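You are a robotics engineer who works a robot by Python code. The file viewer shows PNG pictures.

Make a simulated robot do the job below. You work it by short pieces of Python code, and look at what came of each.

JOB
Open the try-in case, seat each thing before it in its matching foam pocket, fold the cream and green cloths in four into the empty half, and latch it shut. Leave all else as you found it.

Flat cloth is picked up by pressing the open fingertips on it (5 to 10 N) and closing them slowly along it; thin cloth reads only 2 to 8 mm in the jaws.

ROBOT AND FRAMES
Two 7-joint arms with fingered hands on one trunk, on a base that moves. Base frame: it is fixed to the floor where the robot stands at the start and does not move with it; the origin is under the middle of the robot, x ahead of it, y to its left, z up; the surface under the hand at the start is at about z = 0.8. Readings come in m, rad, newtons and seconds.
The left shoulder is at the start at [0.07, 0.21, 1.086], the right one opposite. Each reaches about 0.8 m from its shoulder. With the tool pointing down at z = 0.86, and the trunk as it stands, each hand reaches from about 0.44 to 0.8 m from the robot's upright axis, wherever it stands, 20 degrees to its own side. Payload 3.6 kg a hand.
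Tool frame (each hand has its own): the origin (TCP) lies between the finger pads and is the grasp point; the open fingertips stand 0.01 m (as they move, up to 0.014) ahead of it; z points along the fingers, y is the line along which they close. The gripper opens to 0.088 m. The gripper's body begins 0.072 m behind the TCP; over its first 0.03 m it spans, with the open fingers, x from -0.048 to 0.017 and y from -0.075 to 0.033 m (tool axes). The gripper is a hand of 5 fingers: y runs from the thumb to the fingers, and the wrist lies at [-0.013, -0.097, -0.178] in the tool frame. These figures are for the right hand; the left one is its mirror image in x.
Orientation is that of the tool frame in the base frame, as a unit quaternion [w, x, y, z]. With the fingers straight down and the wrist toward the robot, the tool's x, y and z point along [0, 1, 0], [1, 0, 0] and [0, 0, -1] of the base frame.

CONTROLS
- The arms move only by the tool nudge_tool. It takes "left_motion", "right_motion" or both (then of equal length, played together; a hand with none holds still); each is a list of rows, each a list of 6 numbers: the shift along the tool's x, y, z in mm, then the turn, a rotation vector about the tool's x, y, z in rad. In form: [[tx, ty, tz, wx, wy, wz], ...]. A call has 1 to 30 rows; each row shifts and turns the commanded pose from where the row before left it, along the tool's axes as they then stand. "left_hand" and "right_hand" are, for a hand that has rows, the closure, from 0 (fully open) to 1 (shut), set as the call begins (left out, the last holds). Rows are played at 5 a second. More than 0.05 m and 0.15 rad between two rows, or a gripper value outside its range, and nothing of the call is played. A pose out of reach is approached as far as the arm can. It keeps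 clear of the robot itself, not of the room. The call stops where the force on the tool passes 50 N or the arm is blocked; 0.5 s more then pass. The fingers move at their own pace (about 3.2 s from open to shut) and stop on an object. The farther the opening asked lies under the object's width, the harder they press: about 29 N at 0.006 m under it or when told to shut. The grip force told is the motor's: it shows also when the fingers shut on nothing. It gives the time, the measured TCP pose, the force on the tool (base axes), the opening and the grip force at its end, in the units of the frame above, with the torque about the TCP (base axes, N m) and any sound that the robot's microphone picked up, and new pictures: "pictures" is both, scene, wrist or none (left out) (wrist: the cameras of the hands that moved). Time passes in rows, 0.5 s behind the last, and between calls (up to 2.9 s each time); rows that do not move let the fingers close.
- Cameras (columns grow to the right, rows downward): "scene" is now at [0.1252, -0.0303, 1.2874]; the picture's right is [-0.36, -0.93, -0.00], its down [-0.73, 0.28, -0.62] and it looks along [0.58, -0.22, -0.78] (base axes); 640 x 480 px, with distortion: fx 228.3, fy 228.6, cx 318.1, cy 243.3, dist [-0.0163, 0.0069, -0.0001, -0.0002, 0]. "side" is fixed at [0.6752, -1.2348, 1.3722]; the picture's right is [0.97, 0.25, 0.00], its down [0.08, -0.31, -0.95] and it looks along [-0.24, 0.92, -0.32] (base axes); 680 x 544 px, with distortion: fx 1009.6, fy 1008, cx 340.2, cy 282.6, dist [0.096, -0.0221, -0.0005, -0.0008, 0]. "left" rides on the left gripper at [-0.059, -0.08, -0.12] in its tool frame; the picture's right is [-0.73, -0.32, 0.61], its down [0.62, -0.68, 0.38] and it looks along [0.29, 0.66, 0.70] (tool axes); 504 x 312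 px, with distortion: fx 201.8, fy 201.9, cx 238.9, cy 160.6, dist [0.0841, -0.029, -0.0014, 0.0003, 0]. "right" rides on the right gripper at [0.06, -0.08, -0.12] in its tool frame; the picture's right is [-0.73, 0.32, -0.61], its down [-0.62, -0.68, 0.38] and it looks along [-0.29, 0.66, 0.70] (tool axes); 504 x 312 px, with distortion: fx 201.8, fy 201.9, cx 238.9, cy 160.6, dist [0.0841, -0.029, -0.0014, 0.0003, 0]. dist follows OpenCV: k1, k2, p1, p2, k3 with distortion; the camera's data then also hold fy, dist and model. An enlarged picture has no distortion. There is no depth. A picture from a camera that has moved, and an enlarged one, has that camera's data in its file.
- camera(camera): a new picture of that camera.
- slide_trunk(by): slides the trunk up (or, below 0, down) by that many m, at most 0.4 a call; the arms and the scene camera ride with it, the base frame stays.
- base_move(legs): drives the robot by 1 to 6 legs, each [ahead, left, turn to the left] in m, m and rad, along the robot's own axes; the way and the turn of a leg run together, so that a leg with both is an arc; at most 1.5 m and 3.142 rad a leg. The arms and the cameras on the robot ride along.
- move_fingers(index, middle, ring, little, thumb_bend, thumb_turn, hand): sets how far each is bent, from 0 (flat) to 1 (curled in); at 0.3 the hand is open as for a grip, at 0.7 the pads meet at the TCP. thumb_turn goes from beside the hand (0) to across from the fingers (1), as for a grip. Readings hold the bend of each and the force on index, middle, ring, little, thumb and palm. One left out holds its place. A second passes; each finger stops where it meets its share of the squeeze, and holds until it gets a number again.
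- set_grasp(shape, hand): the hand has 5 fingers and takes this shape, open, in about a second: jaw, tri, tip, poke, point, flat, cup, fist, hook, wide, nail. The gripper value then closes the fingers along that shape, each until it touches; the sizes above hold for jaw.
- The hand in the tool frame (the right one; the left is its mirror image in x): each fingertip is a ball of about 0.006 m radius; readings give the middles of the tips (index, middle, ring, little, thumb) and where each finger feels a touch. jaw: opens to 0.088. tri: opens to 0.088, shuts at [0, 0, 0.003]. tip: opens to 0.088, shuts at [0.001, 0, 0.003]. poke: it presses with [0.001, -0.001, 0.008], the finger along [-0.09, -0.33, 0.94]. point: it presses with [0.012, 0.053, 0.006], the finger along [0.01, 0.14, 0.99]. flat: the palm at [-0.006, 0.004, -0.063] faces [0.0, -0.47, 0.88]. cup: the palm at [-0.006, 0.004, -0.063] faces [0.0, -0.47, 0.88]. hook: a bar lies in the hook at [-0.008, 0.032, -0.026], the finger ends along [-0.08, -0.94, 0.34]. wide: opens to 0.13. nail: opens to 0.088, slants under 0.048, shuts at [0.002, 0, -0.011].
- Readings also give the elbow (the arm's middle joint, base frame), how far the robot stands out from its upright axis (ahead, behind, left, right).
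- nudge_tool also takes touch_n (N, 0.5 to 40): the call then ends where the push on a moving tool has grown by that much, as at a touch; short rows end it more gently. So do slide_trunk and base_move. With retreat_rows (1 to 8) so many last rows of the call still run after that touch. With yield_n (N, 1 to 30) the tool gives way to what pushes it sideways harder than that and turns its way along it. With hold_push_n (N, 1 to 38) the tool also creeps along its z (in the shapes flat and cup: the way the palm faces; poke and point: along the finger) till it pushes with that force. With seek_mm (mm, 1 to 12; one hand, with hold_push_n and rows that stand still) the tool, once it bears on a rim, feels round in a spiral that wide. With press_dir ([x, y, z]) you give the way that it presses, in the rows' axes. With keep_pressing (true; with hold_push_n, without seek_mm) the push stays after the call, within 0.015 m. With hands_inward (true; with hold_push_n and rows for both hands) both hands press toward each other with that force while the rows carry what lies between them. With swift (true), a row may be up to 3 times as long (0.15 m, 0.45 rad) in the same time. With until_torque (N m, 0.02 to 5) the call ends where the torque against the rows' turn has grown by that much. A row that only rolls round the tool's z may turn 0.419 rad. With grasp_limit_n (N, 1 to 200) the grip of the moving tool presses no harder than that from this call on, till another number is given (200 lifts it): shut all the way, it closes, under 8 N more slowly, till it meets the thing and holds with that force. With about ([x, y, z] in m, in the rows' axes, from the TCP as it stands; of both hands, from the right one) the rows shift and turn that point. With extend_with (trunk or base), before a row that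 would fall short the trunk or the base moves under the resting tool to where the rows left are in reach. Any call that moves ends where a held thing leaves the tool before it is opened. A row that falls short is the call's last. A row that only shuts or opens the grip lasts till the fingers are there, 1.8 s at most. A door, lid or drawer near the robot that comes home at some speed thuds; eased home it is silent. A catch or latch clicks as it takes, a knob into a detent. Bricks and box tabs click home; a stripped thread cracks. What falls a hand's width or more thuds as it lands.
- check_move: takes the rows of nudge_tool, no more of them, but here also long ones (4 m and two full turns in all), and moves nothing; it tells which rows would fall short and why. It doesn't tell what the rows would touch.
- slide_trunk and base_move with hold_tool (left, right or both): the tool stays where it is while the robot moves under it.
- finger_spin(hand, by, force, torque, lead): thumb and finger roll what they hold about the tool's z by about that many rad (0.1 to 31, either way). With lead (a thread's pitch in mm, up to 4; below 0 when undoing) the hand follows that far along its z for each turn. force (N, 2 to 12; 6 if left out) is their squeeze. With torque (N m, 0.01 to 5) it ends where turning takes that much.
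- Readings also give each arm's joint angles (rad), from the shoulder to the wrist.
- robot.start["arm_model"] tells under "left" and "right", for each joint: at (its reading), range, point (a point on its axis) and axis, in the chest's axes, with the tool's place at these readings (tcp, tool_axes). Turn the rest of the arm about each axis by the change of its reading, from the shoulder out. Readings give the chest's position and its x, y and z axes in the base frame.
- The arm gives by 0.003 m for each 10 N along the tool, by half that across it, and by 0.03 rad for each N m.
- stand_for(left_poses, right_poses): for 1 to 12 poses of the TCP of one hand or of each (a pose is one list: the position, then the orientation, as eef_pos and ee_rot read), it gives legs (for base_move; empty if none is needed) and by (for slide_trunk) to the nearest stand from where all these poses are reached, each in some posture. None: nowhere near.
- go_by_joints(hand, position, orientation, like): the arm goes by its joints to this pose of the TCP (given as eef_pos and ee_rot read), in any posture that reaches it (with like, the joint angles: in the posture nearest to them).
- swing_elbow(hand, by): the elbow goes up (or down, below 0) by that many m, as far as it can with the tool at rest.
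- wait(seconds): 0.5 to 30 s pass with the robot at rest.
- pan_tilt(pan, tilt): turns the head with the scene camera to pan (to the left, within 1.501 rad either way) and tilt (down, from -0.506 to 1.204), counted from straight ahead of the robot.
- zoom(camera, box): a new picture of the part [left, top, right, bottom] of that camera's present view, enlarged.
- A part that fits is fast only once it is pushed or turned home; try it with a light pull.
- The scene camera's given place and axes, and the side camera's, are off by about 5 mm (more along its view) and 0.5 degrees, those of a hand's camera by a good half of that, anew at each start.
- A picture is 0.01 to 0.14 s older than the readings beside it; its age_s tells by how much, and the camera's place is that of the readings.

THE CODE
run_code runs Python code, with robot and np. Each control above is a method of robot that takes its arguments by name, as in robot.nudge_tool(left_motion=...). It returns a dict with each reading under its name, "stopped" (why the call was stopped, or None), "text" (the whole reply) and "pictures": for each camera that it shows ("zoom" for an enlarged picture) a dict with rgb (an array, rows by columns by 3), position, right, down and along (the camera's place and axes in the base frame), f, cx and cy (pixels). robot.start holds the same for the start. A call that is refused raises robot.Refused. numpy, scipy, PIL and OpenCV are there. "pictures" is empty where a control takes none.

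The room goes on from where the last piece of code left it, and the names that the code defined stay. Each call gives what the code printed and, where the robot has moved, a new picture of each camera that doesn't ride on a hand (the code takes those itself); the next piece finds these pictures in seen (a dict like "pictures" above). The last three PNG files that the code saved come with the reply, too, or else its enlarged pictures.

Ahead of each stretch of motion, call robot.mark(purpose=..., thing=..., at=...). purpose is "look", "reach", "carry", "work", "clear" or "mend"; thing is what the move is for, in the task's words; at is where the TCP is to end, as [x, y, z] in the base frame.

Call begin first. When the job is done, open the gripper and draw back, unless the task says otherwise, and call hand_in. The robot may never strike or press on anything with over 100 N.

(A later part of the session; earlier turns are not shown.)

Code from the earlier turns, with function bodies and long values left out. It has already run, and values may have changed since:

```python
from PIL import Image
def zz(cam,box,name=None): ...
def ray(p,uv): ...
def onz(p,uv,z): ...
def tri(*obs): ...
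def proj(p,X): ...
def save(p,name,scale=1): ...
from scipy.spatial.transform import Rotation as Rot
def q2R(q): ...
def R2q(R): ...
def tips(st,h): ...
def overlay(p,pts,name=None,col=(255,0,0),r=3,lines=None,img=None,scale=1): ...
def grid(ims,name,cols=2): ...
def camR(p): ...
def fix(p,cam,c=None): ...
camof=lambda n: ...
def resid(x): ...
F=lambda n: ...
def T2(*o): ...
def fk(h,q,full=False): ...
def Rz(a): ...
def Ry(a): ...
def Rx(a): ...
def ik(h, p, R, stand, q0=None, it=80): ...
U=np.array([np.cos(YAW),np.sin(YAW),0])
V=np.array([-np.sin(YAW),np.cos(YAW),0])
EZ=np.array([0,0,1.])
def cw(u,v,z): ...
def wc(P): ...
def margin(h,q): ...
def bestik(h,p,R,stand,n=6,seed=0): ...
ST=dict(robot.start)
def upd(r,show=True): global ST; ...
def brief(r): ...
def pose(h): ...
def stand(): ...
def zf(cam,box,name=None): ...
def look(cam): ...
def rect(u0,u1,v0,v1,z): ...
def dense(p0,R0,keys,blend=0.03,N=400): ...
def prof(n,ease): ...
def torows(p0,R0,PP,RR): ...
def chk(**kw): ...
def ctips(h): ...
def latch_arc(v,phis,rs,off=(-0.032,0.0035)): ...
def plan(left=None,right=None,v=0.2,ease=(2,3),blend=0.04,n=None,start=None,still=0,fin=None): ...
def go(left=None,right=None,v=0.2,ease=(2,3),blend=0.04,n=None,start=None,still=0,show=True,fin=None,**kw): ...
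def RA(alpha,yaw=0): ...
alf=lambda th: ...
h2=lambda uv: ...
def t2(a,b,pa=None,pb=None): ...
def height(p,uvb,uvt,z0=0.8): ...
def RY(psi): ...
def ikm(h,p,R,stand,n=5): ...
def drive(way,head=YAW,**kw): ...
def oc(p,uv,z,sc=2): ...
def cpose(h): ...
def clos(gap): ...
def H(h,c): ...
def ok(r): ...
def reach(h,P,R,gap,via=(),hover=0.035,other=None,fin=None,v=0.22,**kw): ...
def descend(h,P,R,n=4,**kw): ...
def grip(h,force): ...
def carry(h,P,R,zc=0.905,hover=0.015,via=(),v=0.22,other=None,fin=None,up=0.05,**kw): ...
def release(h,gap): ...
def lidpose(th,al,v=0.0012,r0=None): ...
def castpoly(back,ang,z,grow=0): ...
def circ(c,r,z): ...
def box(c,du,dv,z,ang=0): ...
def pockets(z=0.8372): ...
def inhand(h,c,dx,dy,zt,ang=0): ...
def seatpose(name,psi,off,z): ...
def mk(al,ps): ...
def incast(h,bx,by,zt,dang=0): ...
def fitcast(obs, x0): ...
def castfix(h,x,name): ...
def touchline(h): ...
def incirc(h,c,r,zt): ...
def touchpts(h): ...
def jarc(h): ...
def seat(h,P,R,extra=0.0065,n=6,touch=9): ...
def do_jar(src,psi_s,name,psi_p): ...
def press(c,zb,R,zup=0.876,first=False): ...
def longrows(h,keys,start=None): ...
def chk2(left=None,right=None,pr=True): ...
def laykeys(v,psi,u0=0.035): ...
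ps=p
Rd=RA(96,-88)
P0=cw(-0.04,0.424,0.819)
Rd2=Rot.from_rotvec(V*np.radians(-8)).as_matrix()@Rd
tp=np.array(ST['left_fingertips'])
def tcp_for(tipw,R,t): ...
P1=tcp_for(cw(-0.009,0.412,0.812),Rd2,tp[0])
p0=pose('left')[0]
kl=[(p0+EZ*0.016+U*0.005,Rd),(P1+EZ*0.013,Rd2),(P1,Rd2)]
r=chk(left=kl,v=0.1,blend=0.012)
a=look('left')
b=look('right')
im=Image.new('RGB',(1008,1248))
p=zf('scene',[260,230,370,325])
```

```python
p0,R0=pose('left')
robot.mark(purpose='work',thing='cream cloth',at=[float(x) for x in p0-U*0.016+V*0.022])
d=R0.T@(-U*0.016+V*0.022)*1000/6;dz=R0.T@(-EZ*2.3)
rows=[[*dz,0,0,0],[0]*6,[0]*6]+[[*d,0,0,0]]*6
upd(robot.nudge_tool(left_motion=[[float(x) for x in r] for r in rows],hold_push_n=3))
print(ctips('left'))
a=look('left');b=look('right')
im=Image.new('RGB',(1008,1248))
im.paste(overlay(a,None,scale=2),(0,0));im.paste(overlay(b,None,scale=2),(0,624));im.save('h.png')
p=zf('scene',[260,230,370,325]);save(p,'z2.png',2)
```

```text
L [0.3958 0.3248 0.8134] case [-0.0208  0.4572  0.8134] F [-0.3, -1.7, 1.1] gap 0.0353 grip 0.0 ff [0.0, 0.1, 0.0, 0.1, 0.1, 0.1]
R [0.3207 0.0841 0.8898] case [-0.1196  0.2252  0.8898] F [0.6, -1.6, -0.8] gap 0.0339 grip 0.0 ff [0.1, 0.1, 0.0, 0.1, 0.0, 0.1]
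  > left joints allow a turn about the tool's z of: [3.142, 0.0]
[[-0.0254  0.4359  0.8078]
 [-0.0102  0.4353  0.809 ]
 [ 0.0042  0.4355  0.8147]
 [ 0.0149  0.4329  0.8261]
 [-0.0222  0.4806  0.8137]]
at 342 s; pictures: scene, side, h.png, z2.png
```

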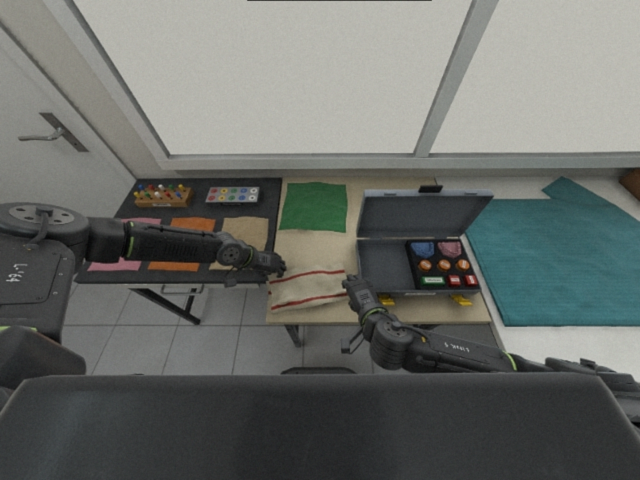

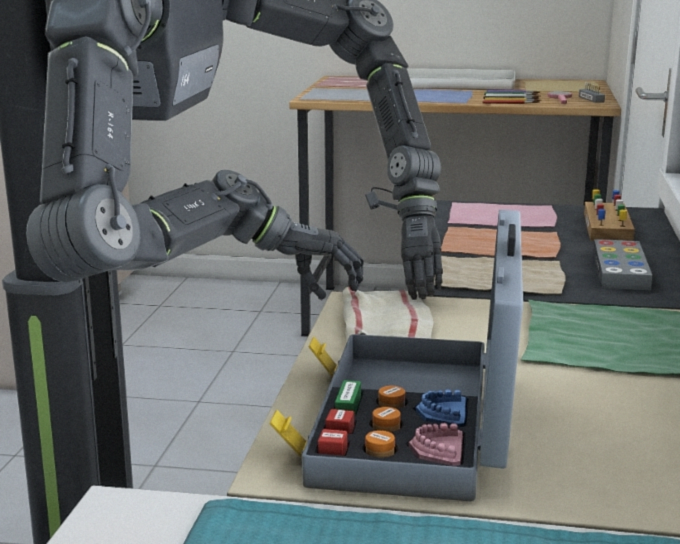

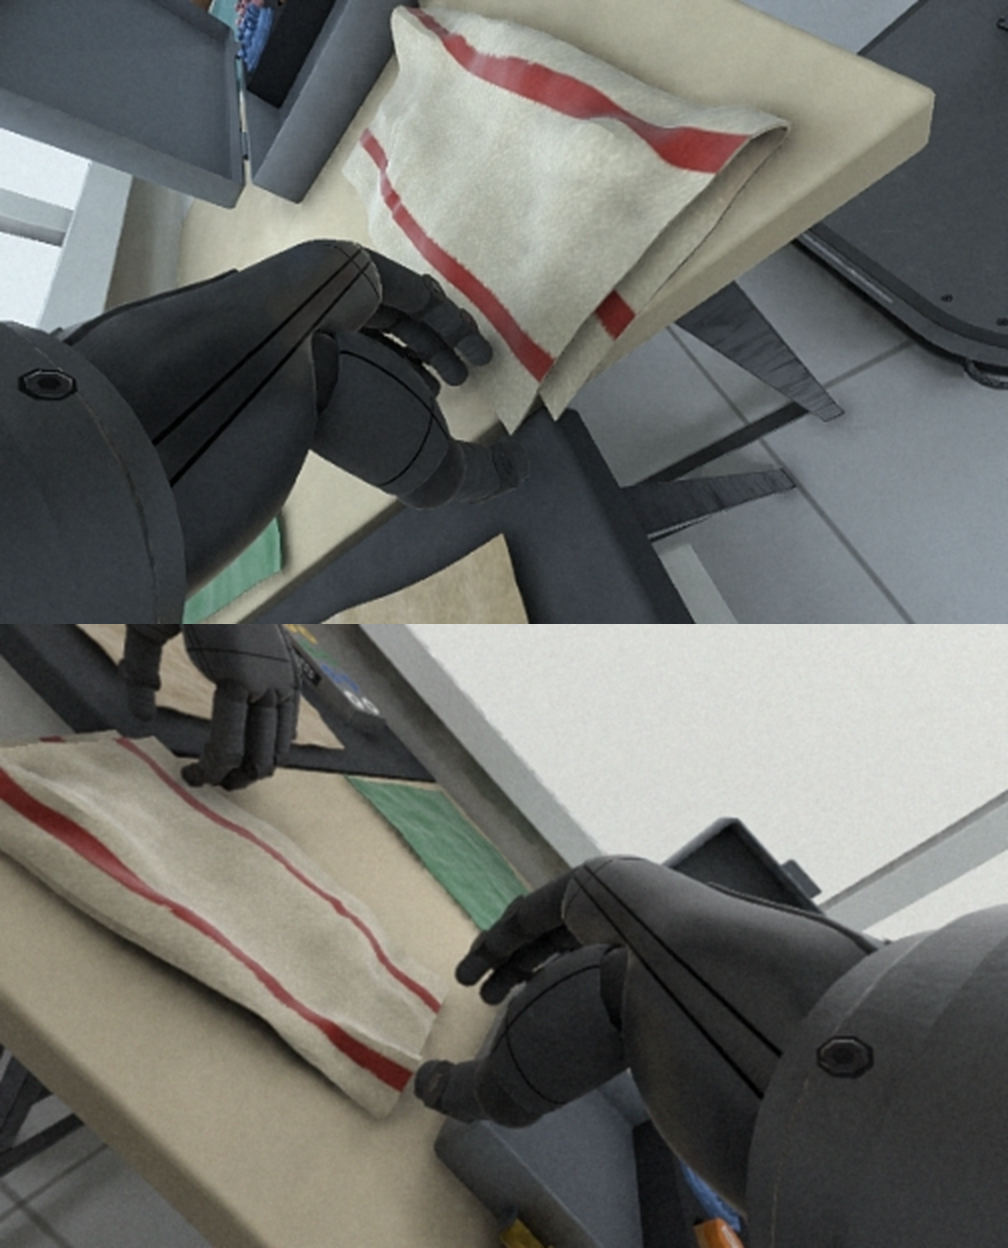

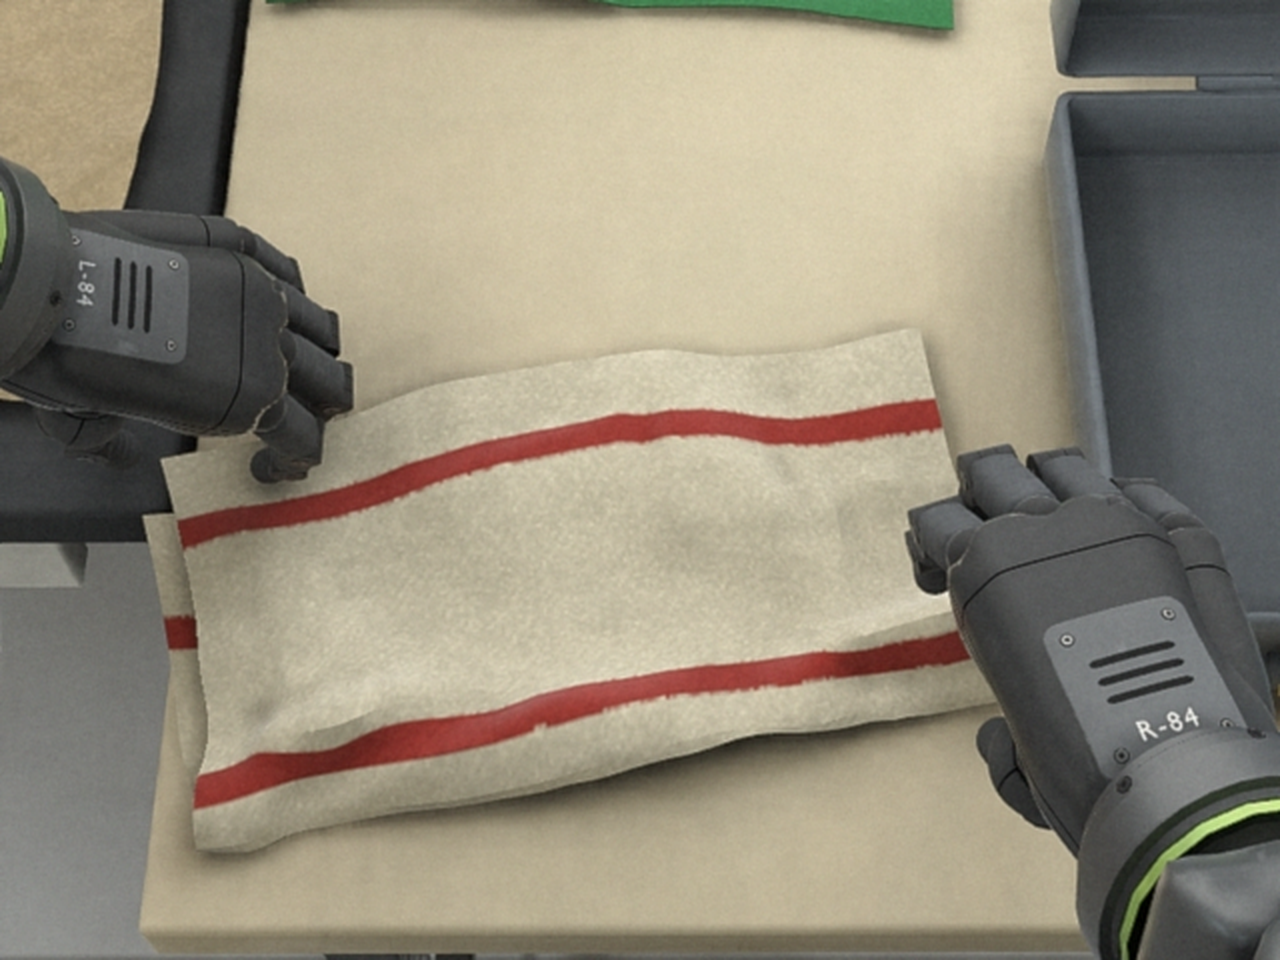

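```python
Q={}
for nm,uv,z in [('TL',(161,459),0.805),('TR',(918,329),0.804),('BL',(143,515),0.803),('Tmid',(540,365),0.805),('foldL',(197,848),0.812),('foldM',(590,783),0.81)]: Q[nm]=oc(p,uv,z);print(nm,Q[nm])
Q['foldR']=oc(b,(388,1120-624),0.805);print(Q['foldR'],oc(b,(440,1005-624),0.805))
c=zf('right',[150,160,260,260]);save(c,'c.png',2)
Lm=(Q['TL']+Q['BL']+2*Q['foldL'])/4;Rm=(Q['TR']+Q['foldR'])/2
print('ends',Lm,Rm,np.linalg.norm(Lm-Rm),'centre',(Lm+Rm)/2,'angle',np.degrees(np.arctan2(-(Lm-Rm)[0],(Lm-Rm)[1])))
# does check_move see the other hand?
chk2([(cw(-0.03,0.335,0.86),RY(-80))],[(cw(-0.05,0.335,0.86),RY(100))])
```

```text
TL [-0.021   0.4696]
TR [0.0231 0.224 ]
BL [-0.0394  0.4737]
Tmid [0.011  0.3489]
foldL [-0.1467  0.4445]
foldM [-0.1287  0.3315]
[-0.104   0.2065] [-0.0035  0.2216]
ends [-0.0885  0.4581] [-0.0404  0.2152] 0.2475248169432011 centre [-0.0644  0.3367] angle 11.194957011535708
    every row is in reach
at 342 s; pictures: scene, side, c.png
```

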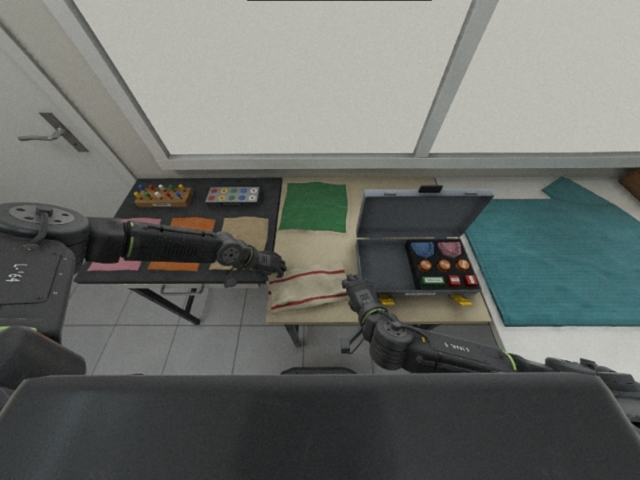

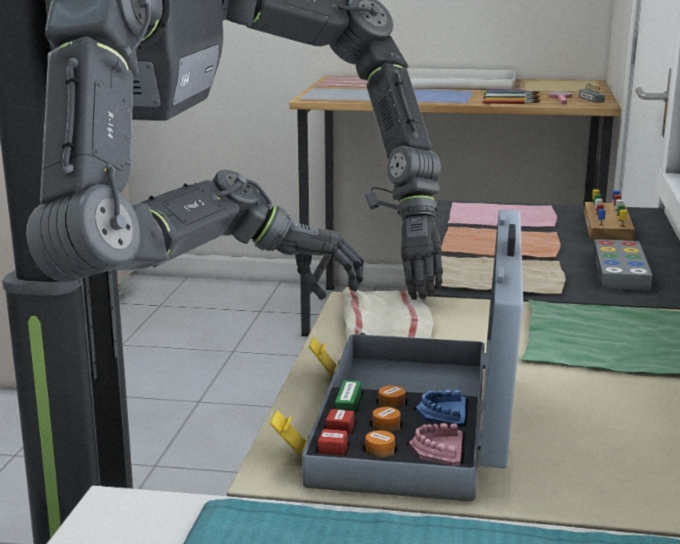

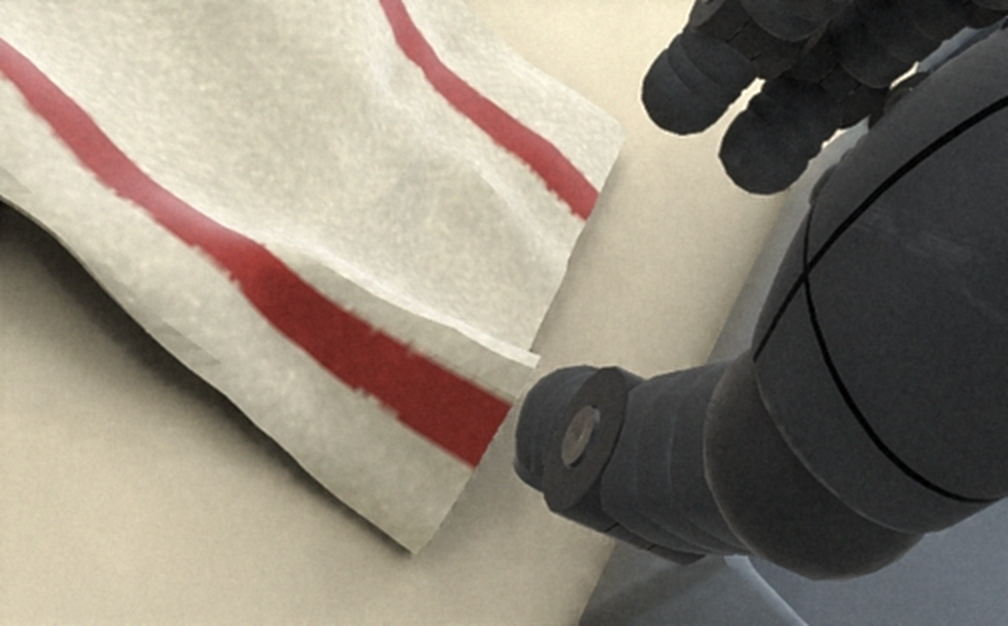

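```python
C=np.array([-0.0644,0.3367]);th=11.0
ew=np.array([np.cos(np.radians(th)),np.sin(np.radians(th))]);el=np.array([-ew[1],ew[0]])
def sp(w,l,z): 
    q=C+w*ew+l*el;return cw(q[0],q[1],z)
RL=RA(90.4,-90+th);RR=RA(89.8,90+th)
a=[(pose('left')[0]+EZ*0.03,Rd2),(sp(0.033,0.02,0.86),RL),(sp(0.033,0,0.812),RL),(sp(0.033,0,0.9),RL),(cw(0.0,0.29,0.965),RY(-85)),(cw(0.026,0.135,0.965),RY(-90)),(cw(0.026,0.135,0.92),RY(-90)),(cw(0.026,0.085,0.87),RY(-90)),(cw(0.026,0.04,0.825),RY(-90))]
b=[(cw(-0.115,0.25,0.885),RA(82,65)),(sp(-0.05,-0.02,0.86),RR),(sp(-0.05,0,0.812),RR),(sp(-0.05,0,0.9),RR),(cw(-0.083,0.283,0.965),RY(95)),(cw(-0.057,0.135,0.965),RY(90)),(cw(-0.057,0.135,0.92),RY(90)),(cw(-0.057,0.085,0.87),RY(90)),(cw(-0.057,0.04,0.825),RY(90))]
r=chk2(a,b)
```

```text
left hand would fall short: row 9 (row 9: the arm would meet the robot's body; short by 0.062 m and 0.0 rad; the last pose is in reach with the trunk moved by -0.15 m; with extend_with the robot looks for a place from which the rows are in reach)
at 342 s; pictures: scene, side
```

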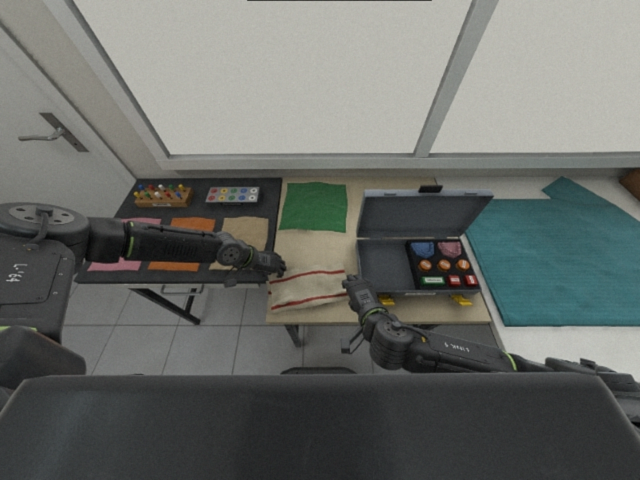

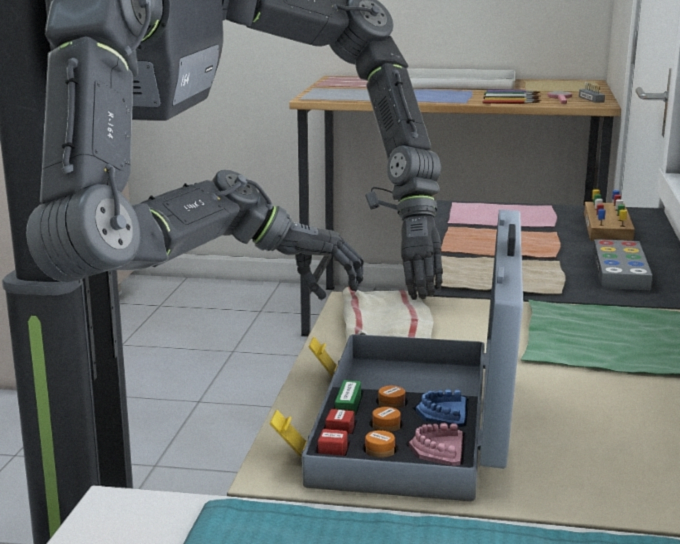

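```python
a2=a[:5]+[(cw(0.026,0.035,0.965),RY(-90)),(cw(0.026,0.035,0.915),RY(-90)),(cw(0.026,0.085,0.865),RY(-90)),(cw(0.026,0.13,0.825),RY(-90))]
b2=b[:5]+[(cw(-0.057,0.035,0.965),RY(90)),(cw(-0.057,0.035,0.915),RY(90)),(cw(-0.057,0.085,0.865),RY(90)),(cw(-0.057,0.13,0.825),RY(90))]
r=chk2(a2,b2)
kl=[(pose('left')[0]+EZ*0.025,Rd2),(sp(0.033,0.035,0.86),RL),(sp(0.033,0,0.85),RL),(sp(0.033,0,0.822),RL)]
kr=[(cw(-0.118,0.24,0.888),RA(80,60)),(sp(-0.05,-0.035,0.868),RR),(sp(-0.05,0,0.852),RR),(sp(-0.05,0,0.826),RR)]
r=chk(left=kl,right=kr,v=0.16,blend=0.02)
```

```text
left hand would fall short: row 6, 7, 8 (row 6: joint 2 at its end (1 is at the shoulder); short by 0.008 m and 0.0 rad; another posture of the arm reaches the last pose; with extend_with the robot looks for a place from which the rows are in reach)
19 rows: every row is in reach
left fingertips at the last pose, as now bent (base frame): [[0.396, 0.187, 0.818], [0.41, 0.191, 0.818], [0.424, 0.195, 0.821], [0.437, 0.196, 0.831], [0.388, 0.233, 0.82]]
right fingertips at the last pose, as now bent (base frame): [[0.305, 0.207, 0.823], [0.319, 0.211, 0.823], [0.332, 0.215, 0.826], [0.344, 0.22, 0.836], [0.323, 0.163, 0.824]]
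at 342 s; pictures: scene, side
```

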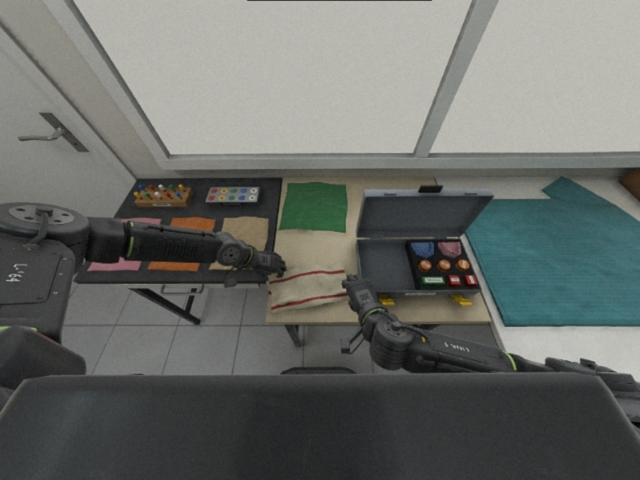

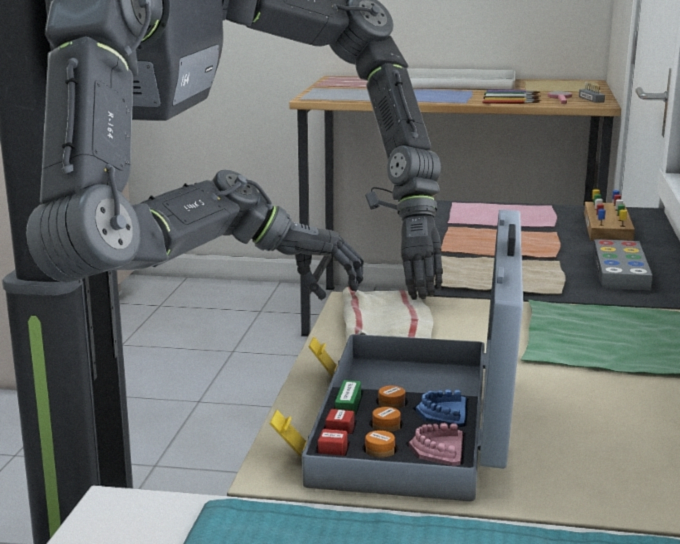

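```python
def hsph(h,p,R,gap=0.05):
    S=[];g=gap/2+0.006
    def cap(a,b,r,n=5):
        for t in np.linspace(0,1,n): S.append([*(np.array(a)*(1-t)+np.array(b)*t),r])
    for xm,xt,zt in((0.011,0.005,0.003),(-0.006,-0.009,0.003),(-0.023,-0.023,0),(-0.039,-0.036,-0.012)):
        pip=(0.6*xm+0.4*xt,0.03+0.45*gap*0.6,-0.045);cap((xm,0.024,-0.088),pip,0.009);cap(pip,(xt,g,zt),0.007)
    cap((0.004,-0.028,-0.09),(0.002,-0.032-gap*0.2,-0.045),0.014);cap((0.002,-0.032-gap*0.2,-0.045),(0,-g,0.002),0.008)
    for x in(0.002,-0.03): cap((x,0.015,-0.09),(x,-0.04,-0.125),0.019)
    cap((-0.013,-0.055,-0.14),(-0.013,-0.097,-0.178),0.037)
    S.append([-0.013,-0.097,-0.178,0.047])
    S.append([0.06,-0.08,-0.12,0.019]);cap((0.06,-0.08,-0.12),(0.015,-0.06,-0.14),0.006)
    S=np.array(S)
    if h=='left': S[:,0]*=-1
    return p+S[:,:3]@R.T,S[:,3]
def rowposes(h,rows,start=None):
    p,R=start or pose(h);out=[]
    for r in rows:
        p=p+R@np.array(r[:3])/1000;R=R@Rot.from_rotvec(r[3:]).as_matrix();out.append((p,R))
    return out
def boxd(P,lo,hi):
    d=np.maximum(np.maximum(np.array(lo)-P,P-np.array(hi)),0);return np.linalg.norm(d,axis=1)
OBS=dict(lid=((0.096,-0.178,0.83),(0.134,0.178,1.035)),tab=((0.108,-0.03,1.03),(0.125,0.03,1.055)),wL=((-0.093,0.172,0.8),(0.093,0.177,0.84)),wF=((-0.093,-0.177,0.8),(-0.089,0.177,0.84)),wB=((0.089,-0.177,0.8),(0.096,0.177,0.84)),foam=((-0.09,-0.175,0.8),(0.09,0.002,0.84)),things=((-0.085,-0.17,0.8),(0.088,-0.008,0.854)),latch=((-0.137,0.093,0.8),(-0.093,0.127,0.858)))
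def clear(m,gap=0.05,start=None):
    n=len(list(m.values())[0]);PS={h:(rowposes(h,m[h+'_motion'],(start or {}).get(h)) if h+'_motion' in m else [pose(h)]*n) for h in('left','right')}
    best={}
    for i in range(n):
        A={h:hsph(h,*PS[h][i],gap) for h in PS}
        d=(np.linalg.norm(A['left'][0][:,None]-A['right'][0][None],axis=2)-A['left'][1][:,None]-A['right'][1][None]).min()
        D={'hands':d}
        for h in A:
            Pc=np.array([wc(x) for x in A[h][0]])
            for k,(lo,hi) in OBS.items(): D[h[0]+'-'+k]=(boxd(Pc,lo,hi)-A[h][1]).min()
        for k,v in D.items():
            if k not in best or v<best[k][0]: best[k]=(v,i)
    print('clearance mm:',{k:(round(v*1000),i) for k,(v,i) in best.items() if v<0.03})
    return min(v for v,i in best.values())
m=plan(left=kl,right=kr,v=0.16,blend=0.02)
c=clear(m)
if c>0.008:
    robot.mark(purpose='reach',thing='cream cloth',at=[float(x) for x in sp(-0.05,0,0.812)])
    go(left=kl,right=kr,v=0.16,blend=0.02,left_hand=clos(0.05),right_hand=clos(0.05))
    print(ctips('left'),ctips('right'),ST['left_wrist_torque'],ST['right_wrist_torque'])
    a=look('left');b=look('right')
    im=Image.new('RGB',(1008,1248))
    im.paste(overlay(a,None,scale=2),(0,0));im.paste(overlay(b,None,scale=2),(0,624));im.save('h.png')
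    p=zf('scene',[260,230,370,325]);save(p,'z2.png',2)
    p=zf('side',[290,200,490,370]);save(p,'z.png',2)
```

```text
clearance mm: {'hands': (13, 16)}
L [0.3956 0.2102 0.8215] case [-0.0325  0.3432  0.8215] F [0.2, -0.4, 0.2] gap 0.049 grip 0.0 ff [0.0, 0.0, 0.0, 0.0, 0.0, 0.1]
R [0.3171 0.1861 0.8256] case [-0.113   0.3271  0.8256] F [0.0, -1.0, 0.3] gap 0.0494 grip 0.0 ff [0.0, 0.1, 0.0, 0.0, 0.0, 0.0]
  > left joints allow a turn about the tool's z of: [0.0, 0.0]
  > right joints allow a turn about the tool's z of: [0.0, 0.0]
  err left [-0.4906  0.1357 -0.5   ] mm  q [1.232, 0.534, -2.063, 1.614, 1.342, -0.319, -0.237]
  err right [ 0.4879 -0.044  -0.4   ] mm  q [1.251, 0.405, -2.129, 1.714, 1.487, -0.361, -0.543]
[[-0.0314  0.3113  0.8185]
 [-0.0178  0.3146  0.8183]
 [-0.0043  0.3169  0.8215]
 [ 0.0094  0.3167  0.8316]
 [-0.0386  0.3748  0.8198]] [[-0.1241  0.3566  0.822 ]
 [-0.1103  0.3593  0.8226]
 [-0.097   0.3632  0.8255]
 [-0.0839  0.366   0.8362]
 [-0.1067  0.2952  0.8237]] [0.06, 0.0, -0.02] [0.11, 0.0, -0.01]
at 347 s; pictures: scene, side, h.png, z2.png, z.png
```

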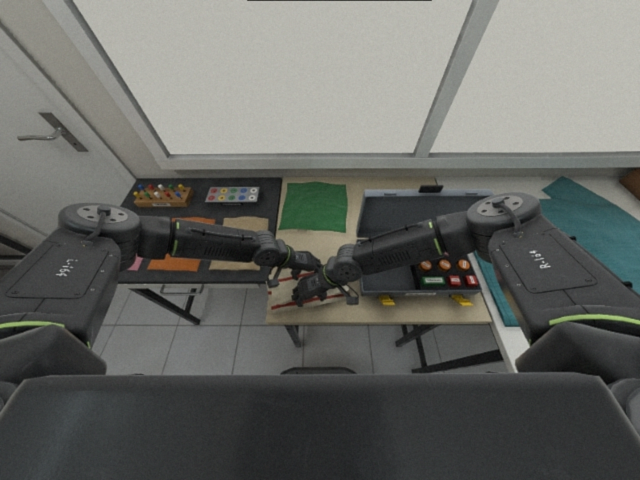

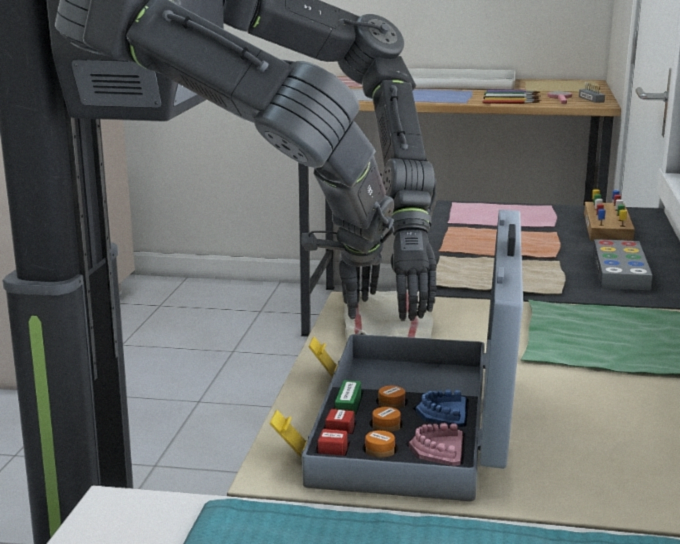

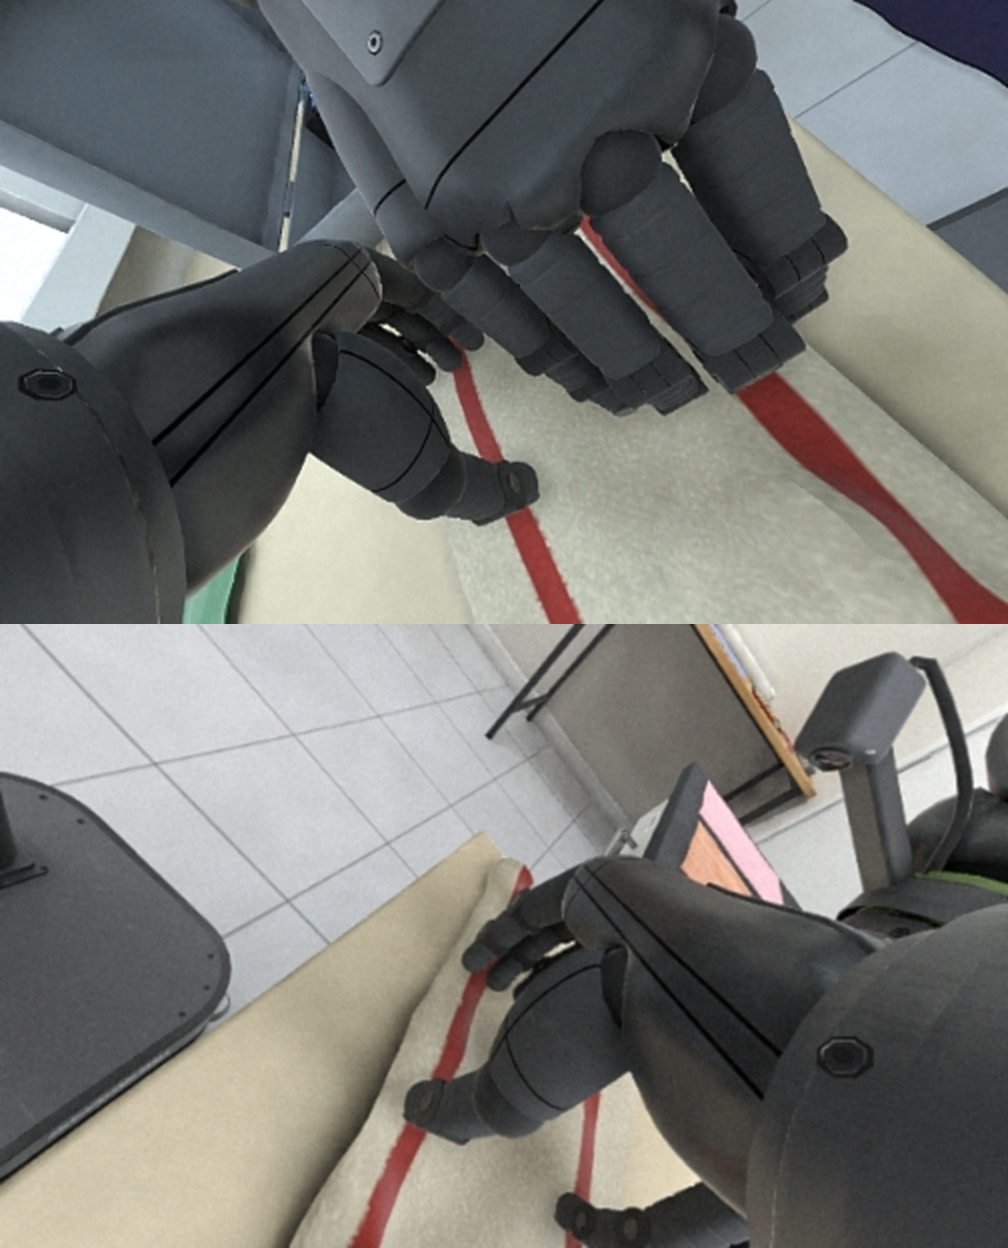

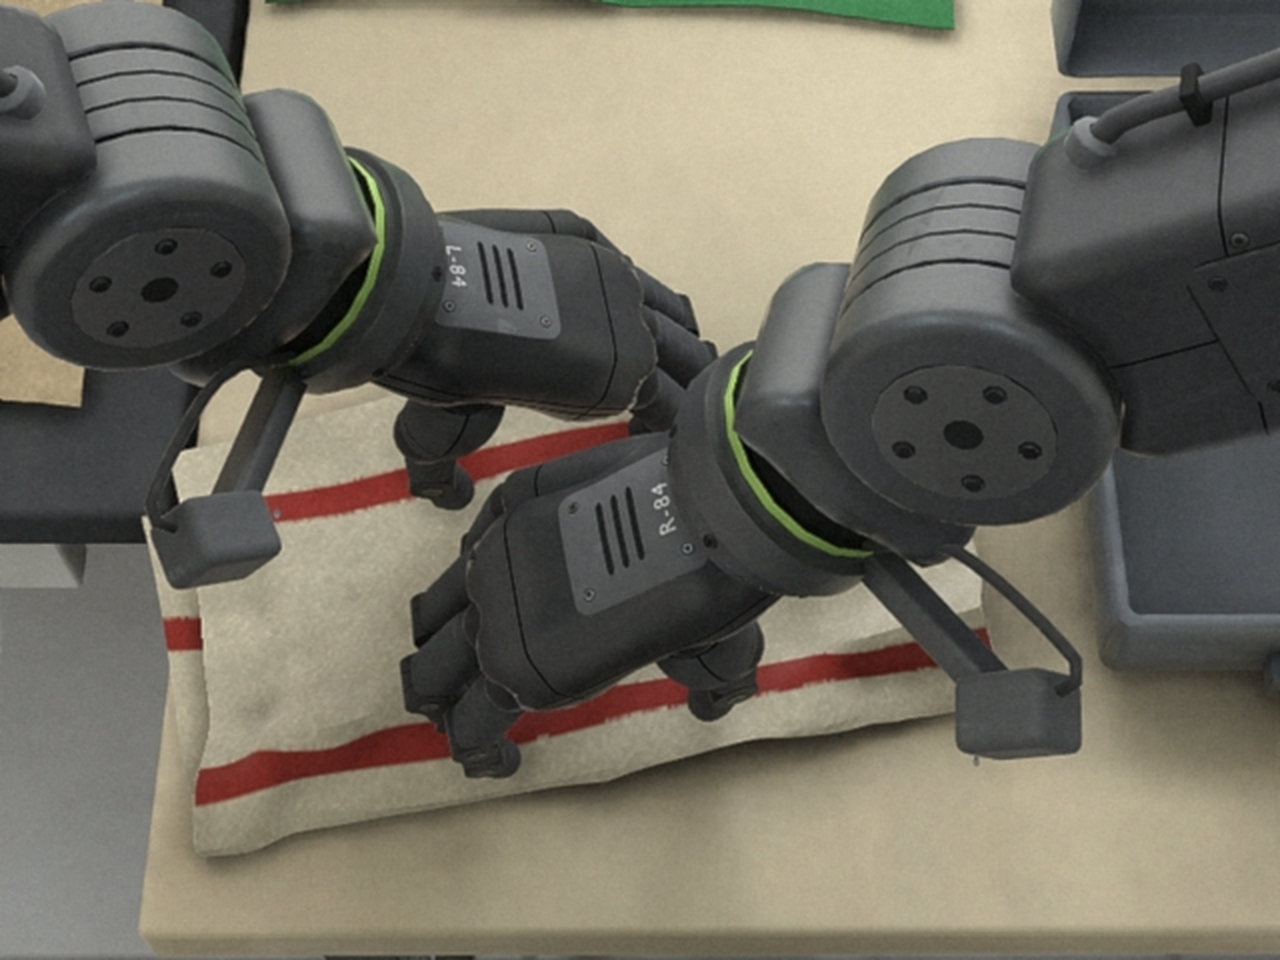

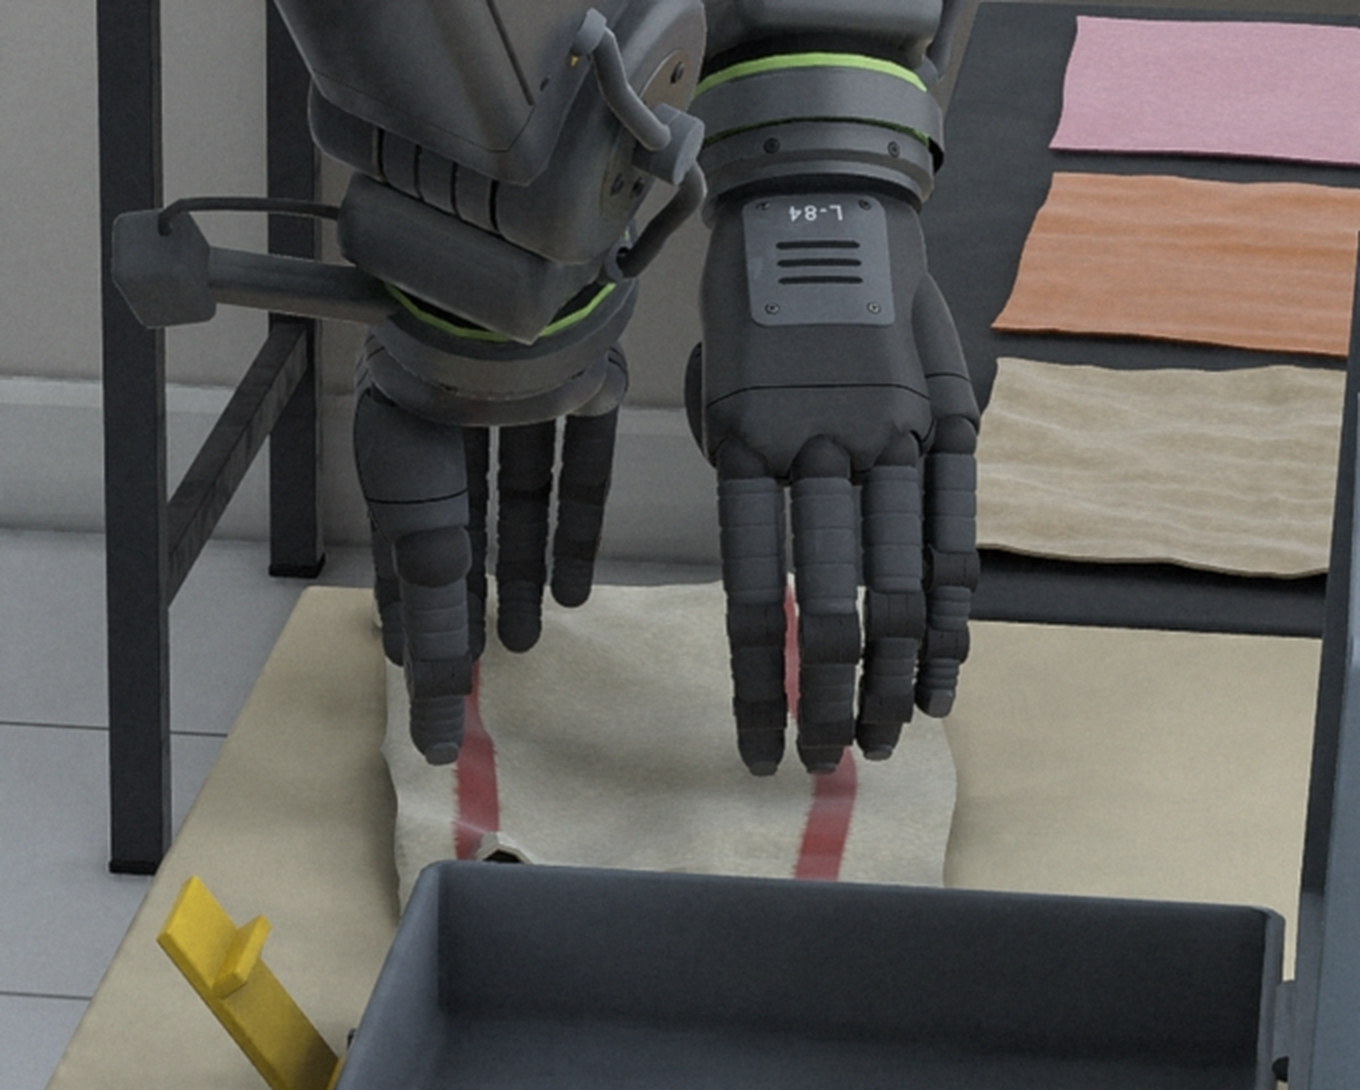

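```python
def zero():
    global Z0
    Z0={h:(np.array(ST[h+'_wrist_force']),np.array(ST[h+'_wrist_torque'])) for h in('left','right')}
def cop(h):
    f=np.array(ST[h+'_wrist_force'])-Z0[h][0];t=np.array(ST[h+'_wrist_torque'])-Z0[h][1];R=pose(h)[1]
    fl=R.T@f;tl=R.T@t
    y=(tl[0]+0.009*fl[1])/fl[2];x=(0.009*fl[0]-tl[1])/fl[2]
    print(h,'push',round(-fl[2],1),'cop x,y mm',round(x*1000),round(y*1000));return y
zero()
RL=RA(90.1,-90+th);RR=RA(89.7,90+th)
go(left=[(sp(0.031,0,0.812),RL)],right=[(sp(-0.0495,0,0.812),RR)],n=4,ease=(1,2),still=4,hold_push_n=9)
cop('left');cop('right');print(ctips('left'),ctips('right'))
```

```text
L [0.3946 0.2089 0.8111] case [-0.0336  0.342   0.8111] F [0.8, 1.6, 9.0] gap 0.0504 grip 0.0 ff [0.0, 0.1, 0.0, 0.0, 0.1, 0.1]
R [0.3167 0.1866 0.8102] case [-0.1133  0.3276  0.8102] F [-0.1, -2.1, 9.4] gap 0.0508 grip 0.1 ff [0.0, 0.1, 0.1, 0.0, 0.1, 0.0]
  > left joints allow a turn about the tool's z of: [0.0, 0.0]
  > right joints allow a turn about the tool's z of: [0.0, 0.0]
  err left [ 0.4246 -0.5879 -0.9   ] mm  q [1.201, 0.524, -2.058, 1.58, 1.354, -0.293, -0.264]
  err right [-0.3909  0.3119 -1.8   ] mm  q [1.208, 0.391, -2.121, 1.66, 1.511, -0.354, -0.6]
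left push 8.8 cop x,y mm 0 9
right push 9.1 cop x,y mm -1 -6
[[-0.0328  0.3103  0.8083]
 [-0.0196  0.3142  0.8077]
 [-0.0052  0.316   0.8115]
 [ 0.0085  0.316   0.8217]
 [-0.04    0.3738  0.8077]] [[-0.1244  0.3572  0.8065]
 [-0.1106  0.3598  0.8071]
 [-0.0973  0.3637  0.8101]
 [-0.0842  0.3666  0.8208]
 [-0.108   0.2958  0.8071]]
at 349 s; pictures: scene, side
```

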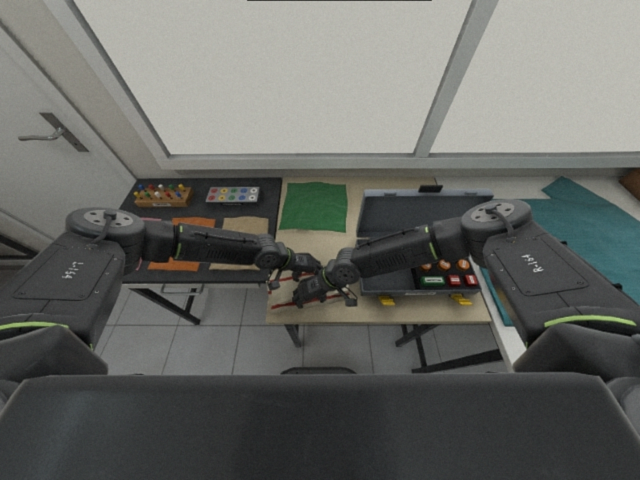

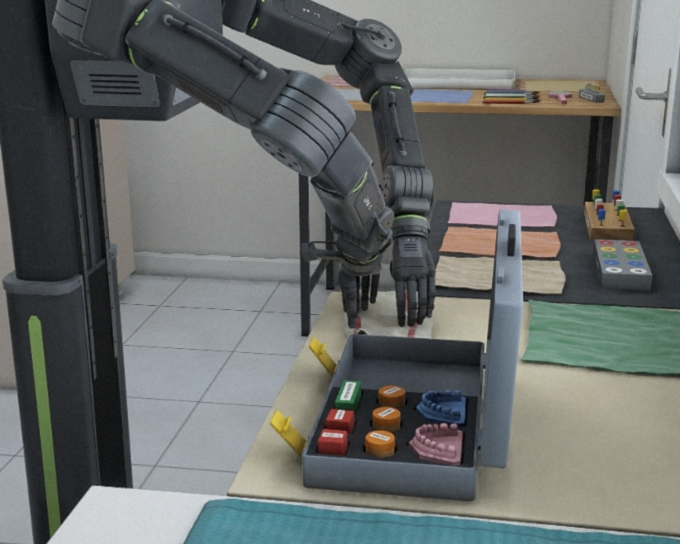

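```python
robot.mark(purpose='work',thing='cream cloth',at=[float(x) for x in sp(-0.0495,0,0.81)])
r=upd(robot.nudge_tool(left_motion=[[0,0,0.06,0.0006,0,0]]*8+[[0]*6]*3,right_motion=[[0,0,0.06,0.0012,0,0]]*8+[[0]*6]*3,left_hand=1,right_hand=1,hold_push_n=9,grasp_limit_n=20))
print(ctips('left'),ctips('right'))
def views(sb=[290,200,490,370],cb=[260,230,370,325]):
    global a,b,p,ps
    a=look('left');b=look('right')
    im=Image.new('RGB',(1008,1248))
    im.paste(overlay(a,None,scale=2),(0,0));im.paste(overlay(b,None,scale=2),(0,624));im.save('h.png')
    ps=zf('side',sb);save(ps,'z.png',2)
    p=zf('scene',cb);save(p,'z2.png',2)
views()
```

```text
L [0.3937 0.2085 0.8116] case [-0.0345  0.3417  0.8116] F [-1.1, -0.3, 8.7] gap 0.0 grip 20.0 ff [0.1, 0.1, 0.1, 0.0, 0.0, 0.1]
R [0.3174 0.1868 0.811 ] case [-0.1126  0.3277  0.811 ] F [3.4, 0.3, 9.1] gap 0.0 grip 20.2 ff [0.0, 0.0, 0.0, 0.0, 0.0, 0.0]
  > left joints allow a turn about the tool's z of: [0.0, 0.0]
  > right joints allow a turn about the tool's z of: [0.0, 0.0]
[[-0.0388  0.3388  0.809 ]
 [-0.0253  0.3395  0.8094]
 [-0.0124  0.3476  0.8114]
 [ 0.0008  0.3482  0.8222]
 [-0.0387  0.3525  0.8089]] [[-0.1163  0.3256  0.8093]
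 [-0.1038  0.333   0.8082]
 [-0.0905  0.3312  0.8118]
 [-0.077   0.334   0.821 ]
 [-0.1095  0.316   0.8079]]
at 352 s; pictures: scene, side, h.png, z.png, z2.png
```

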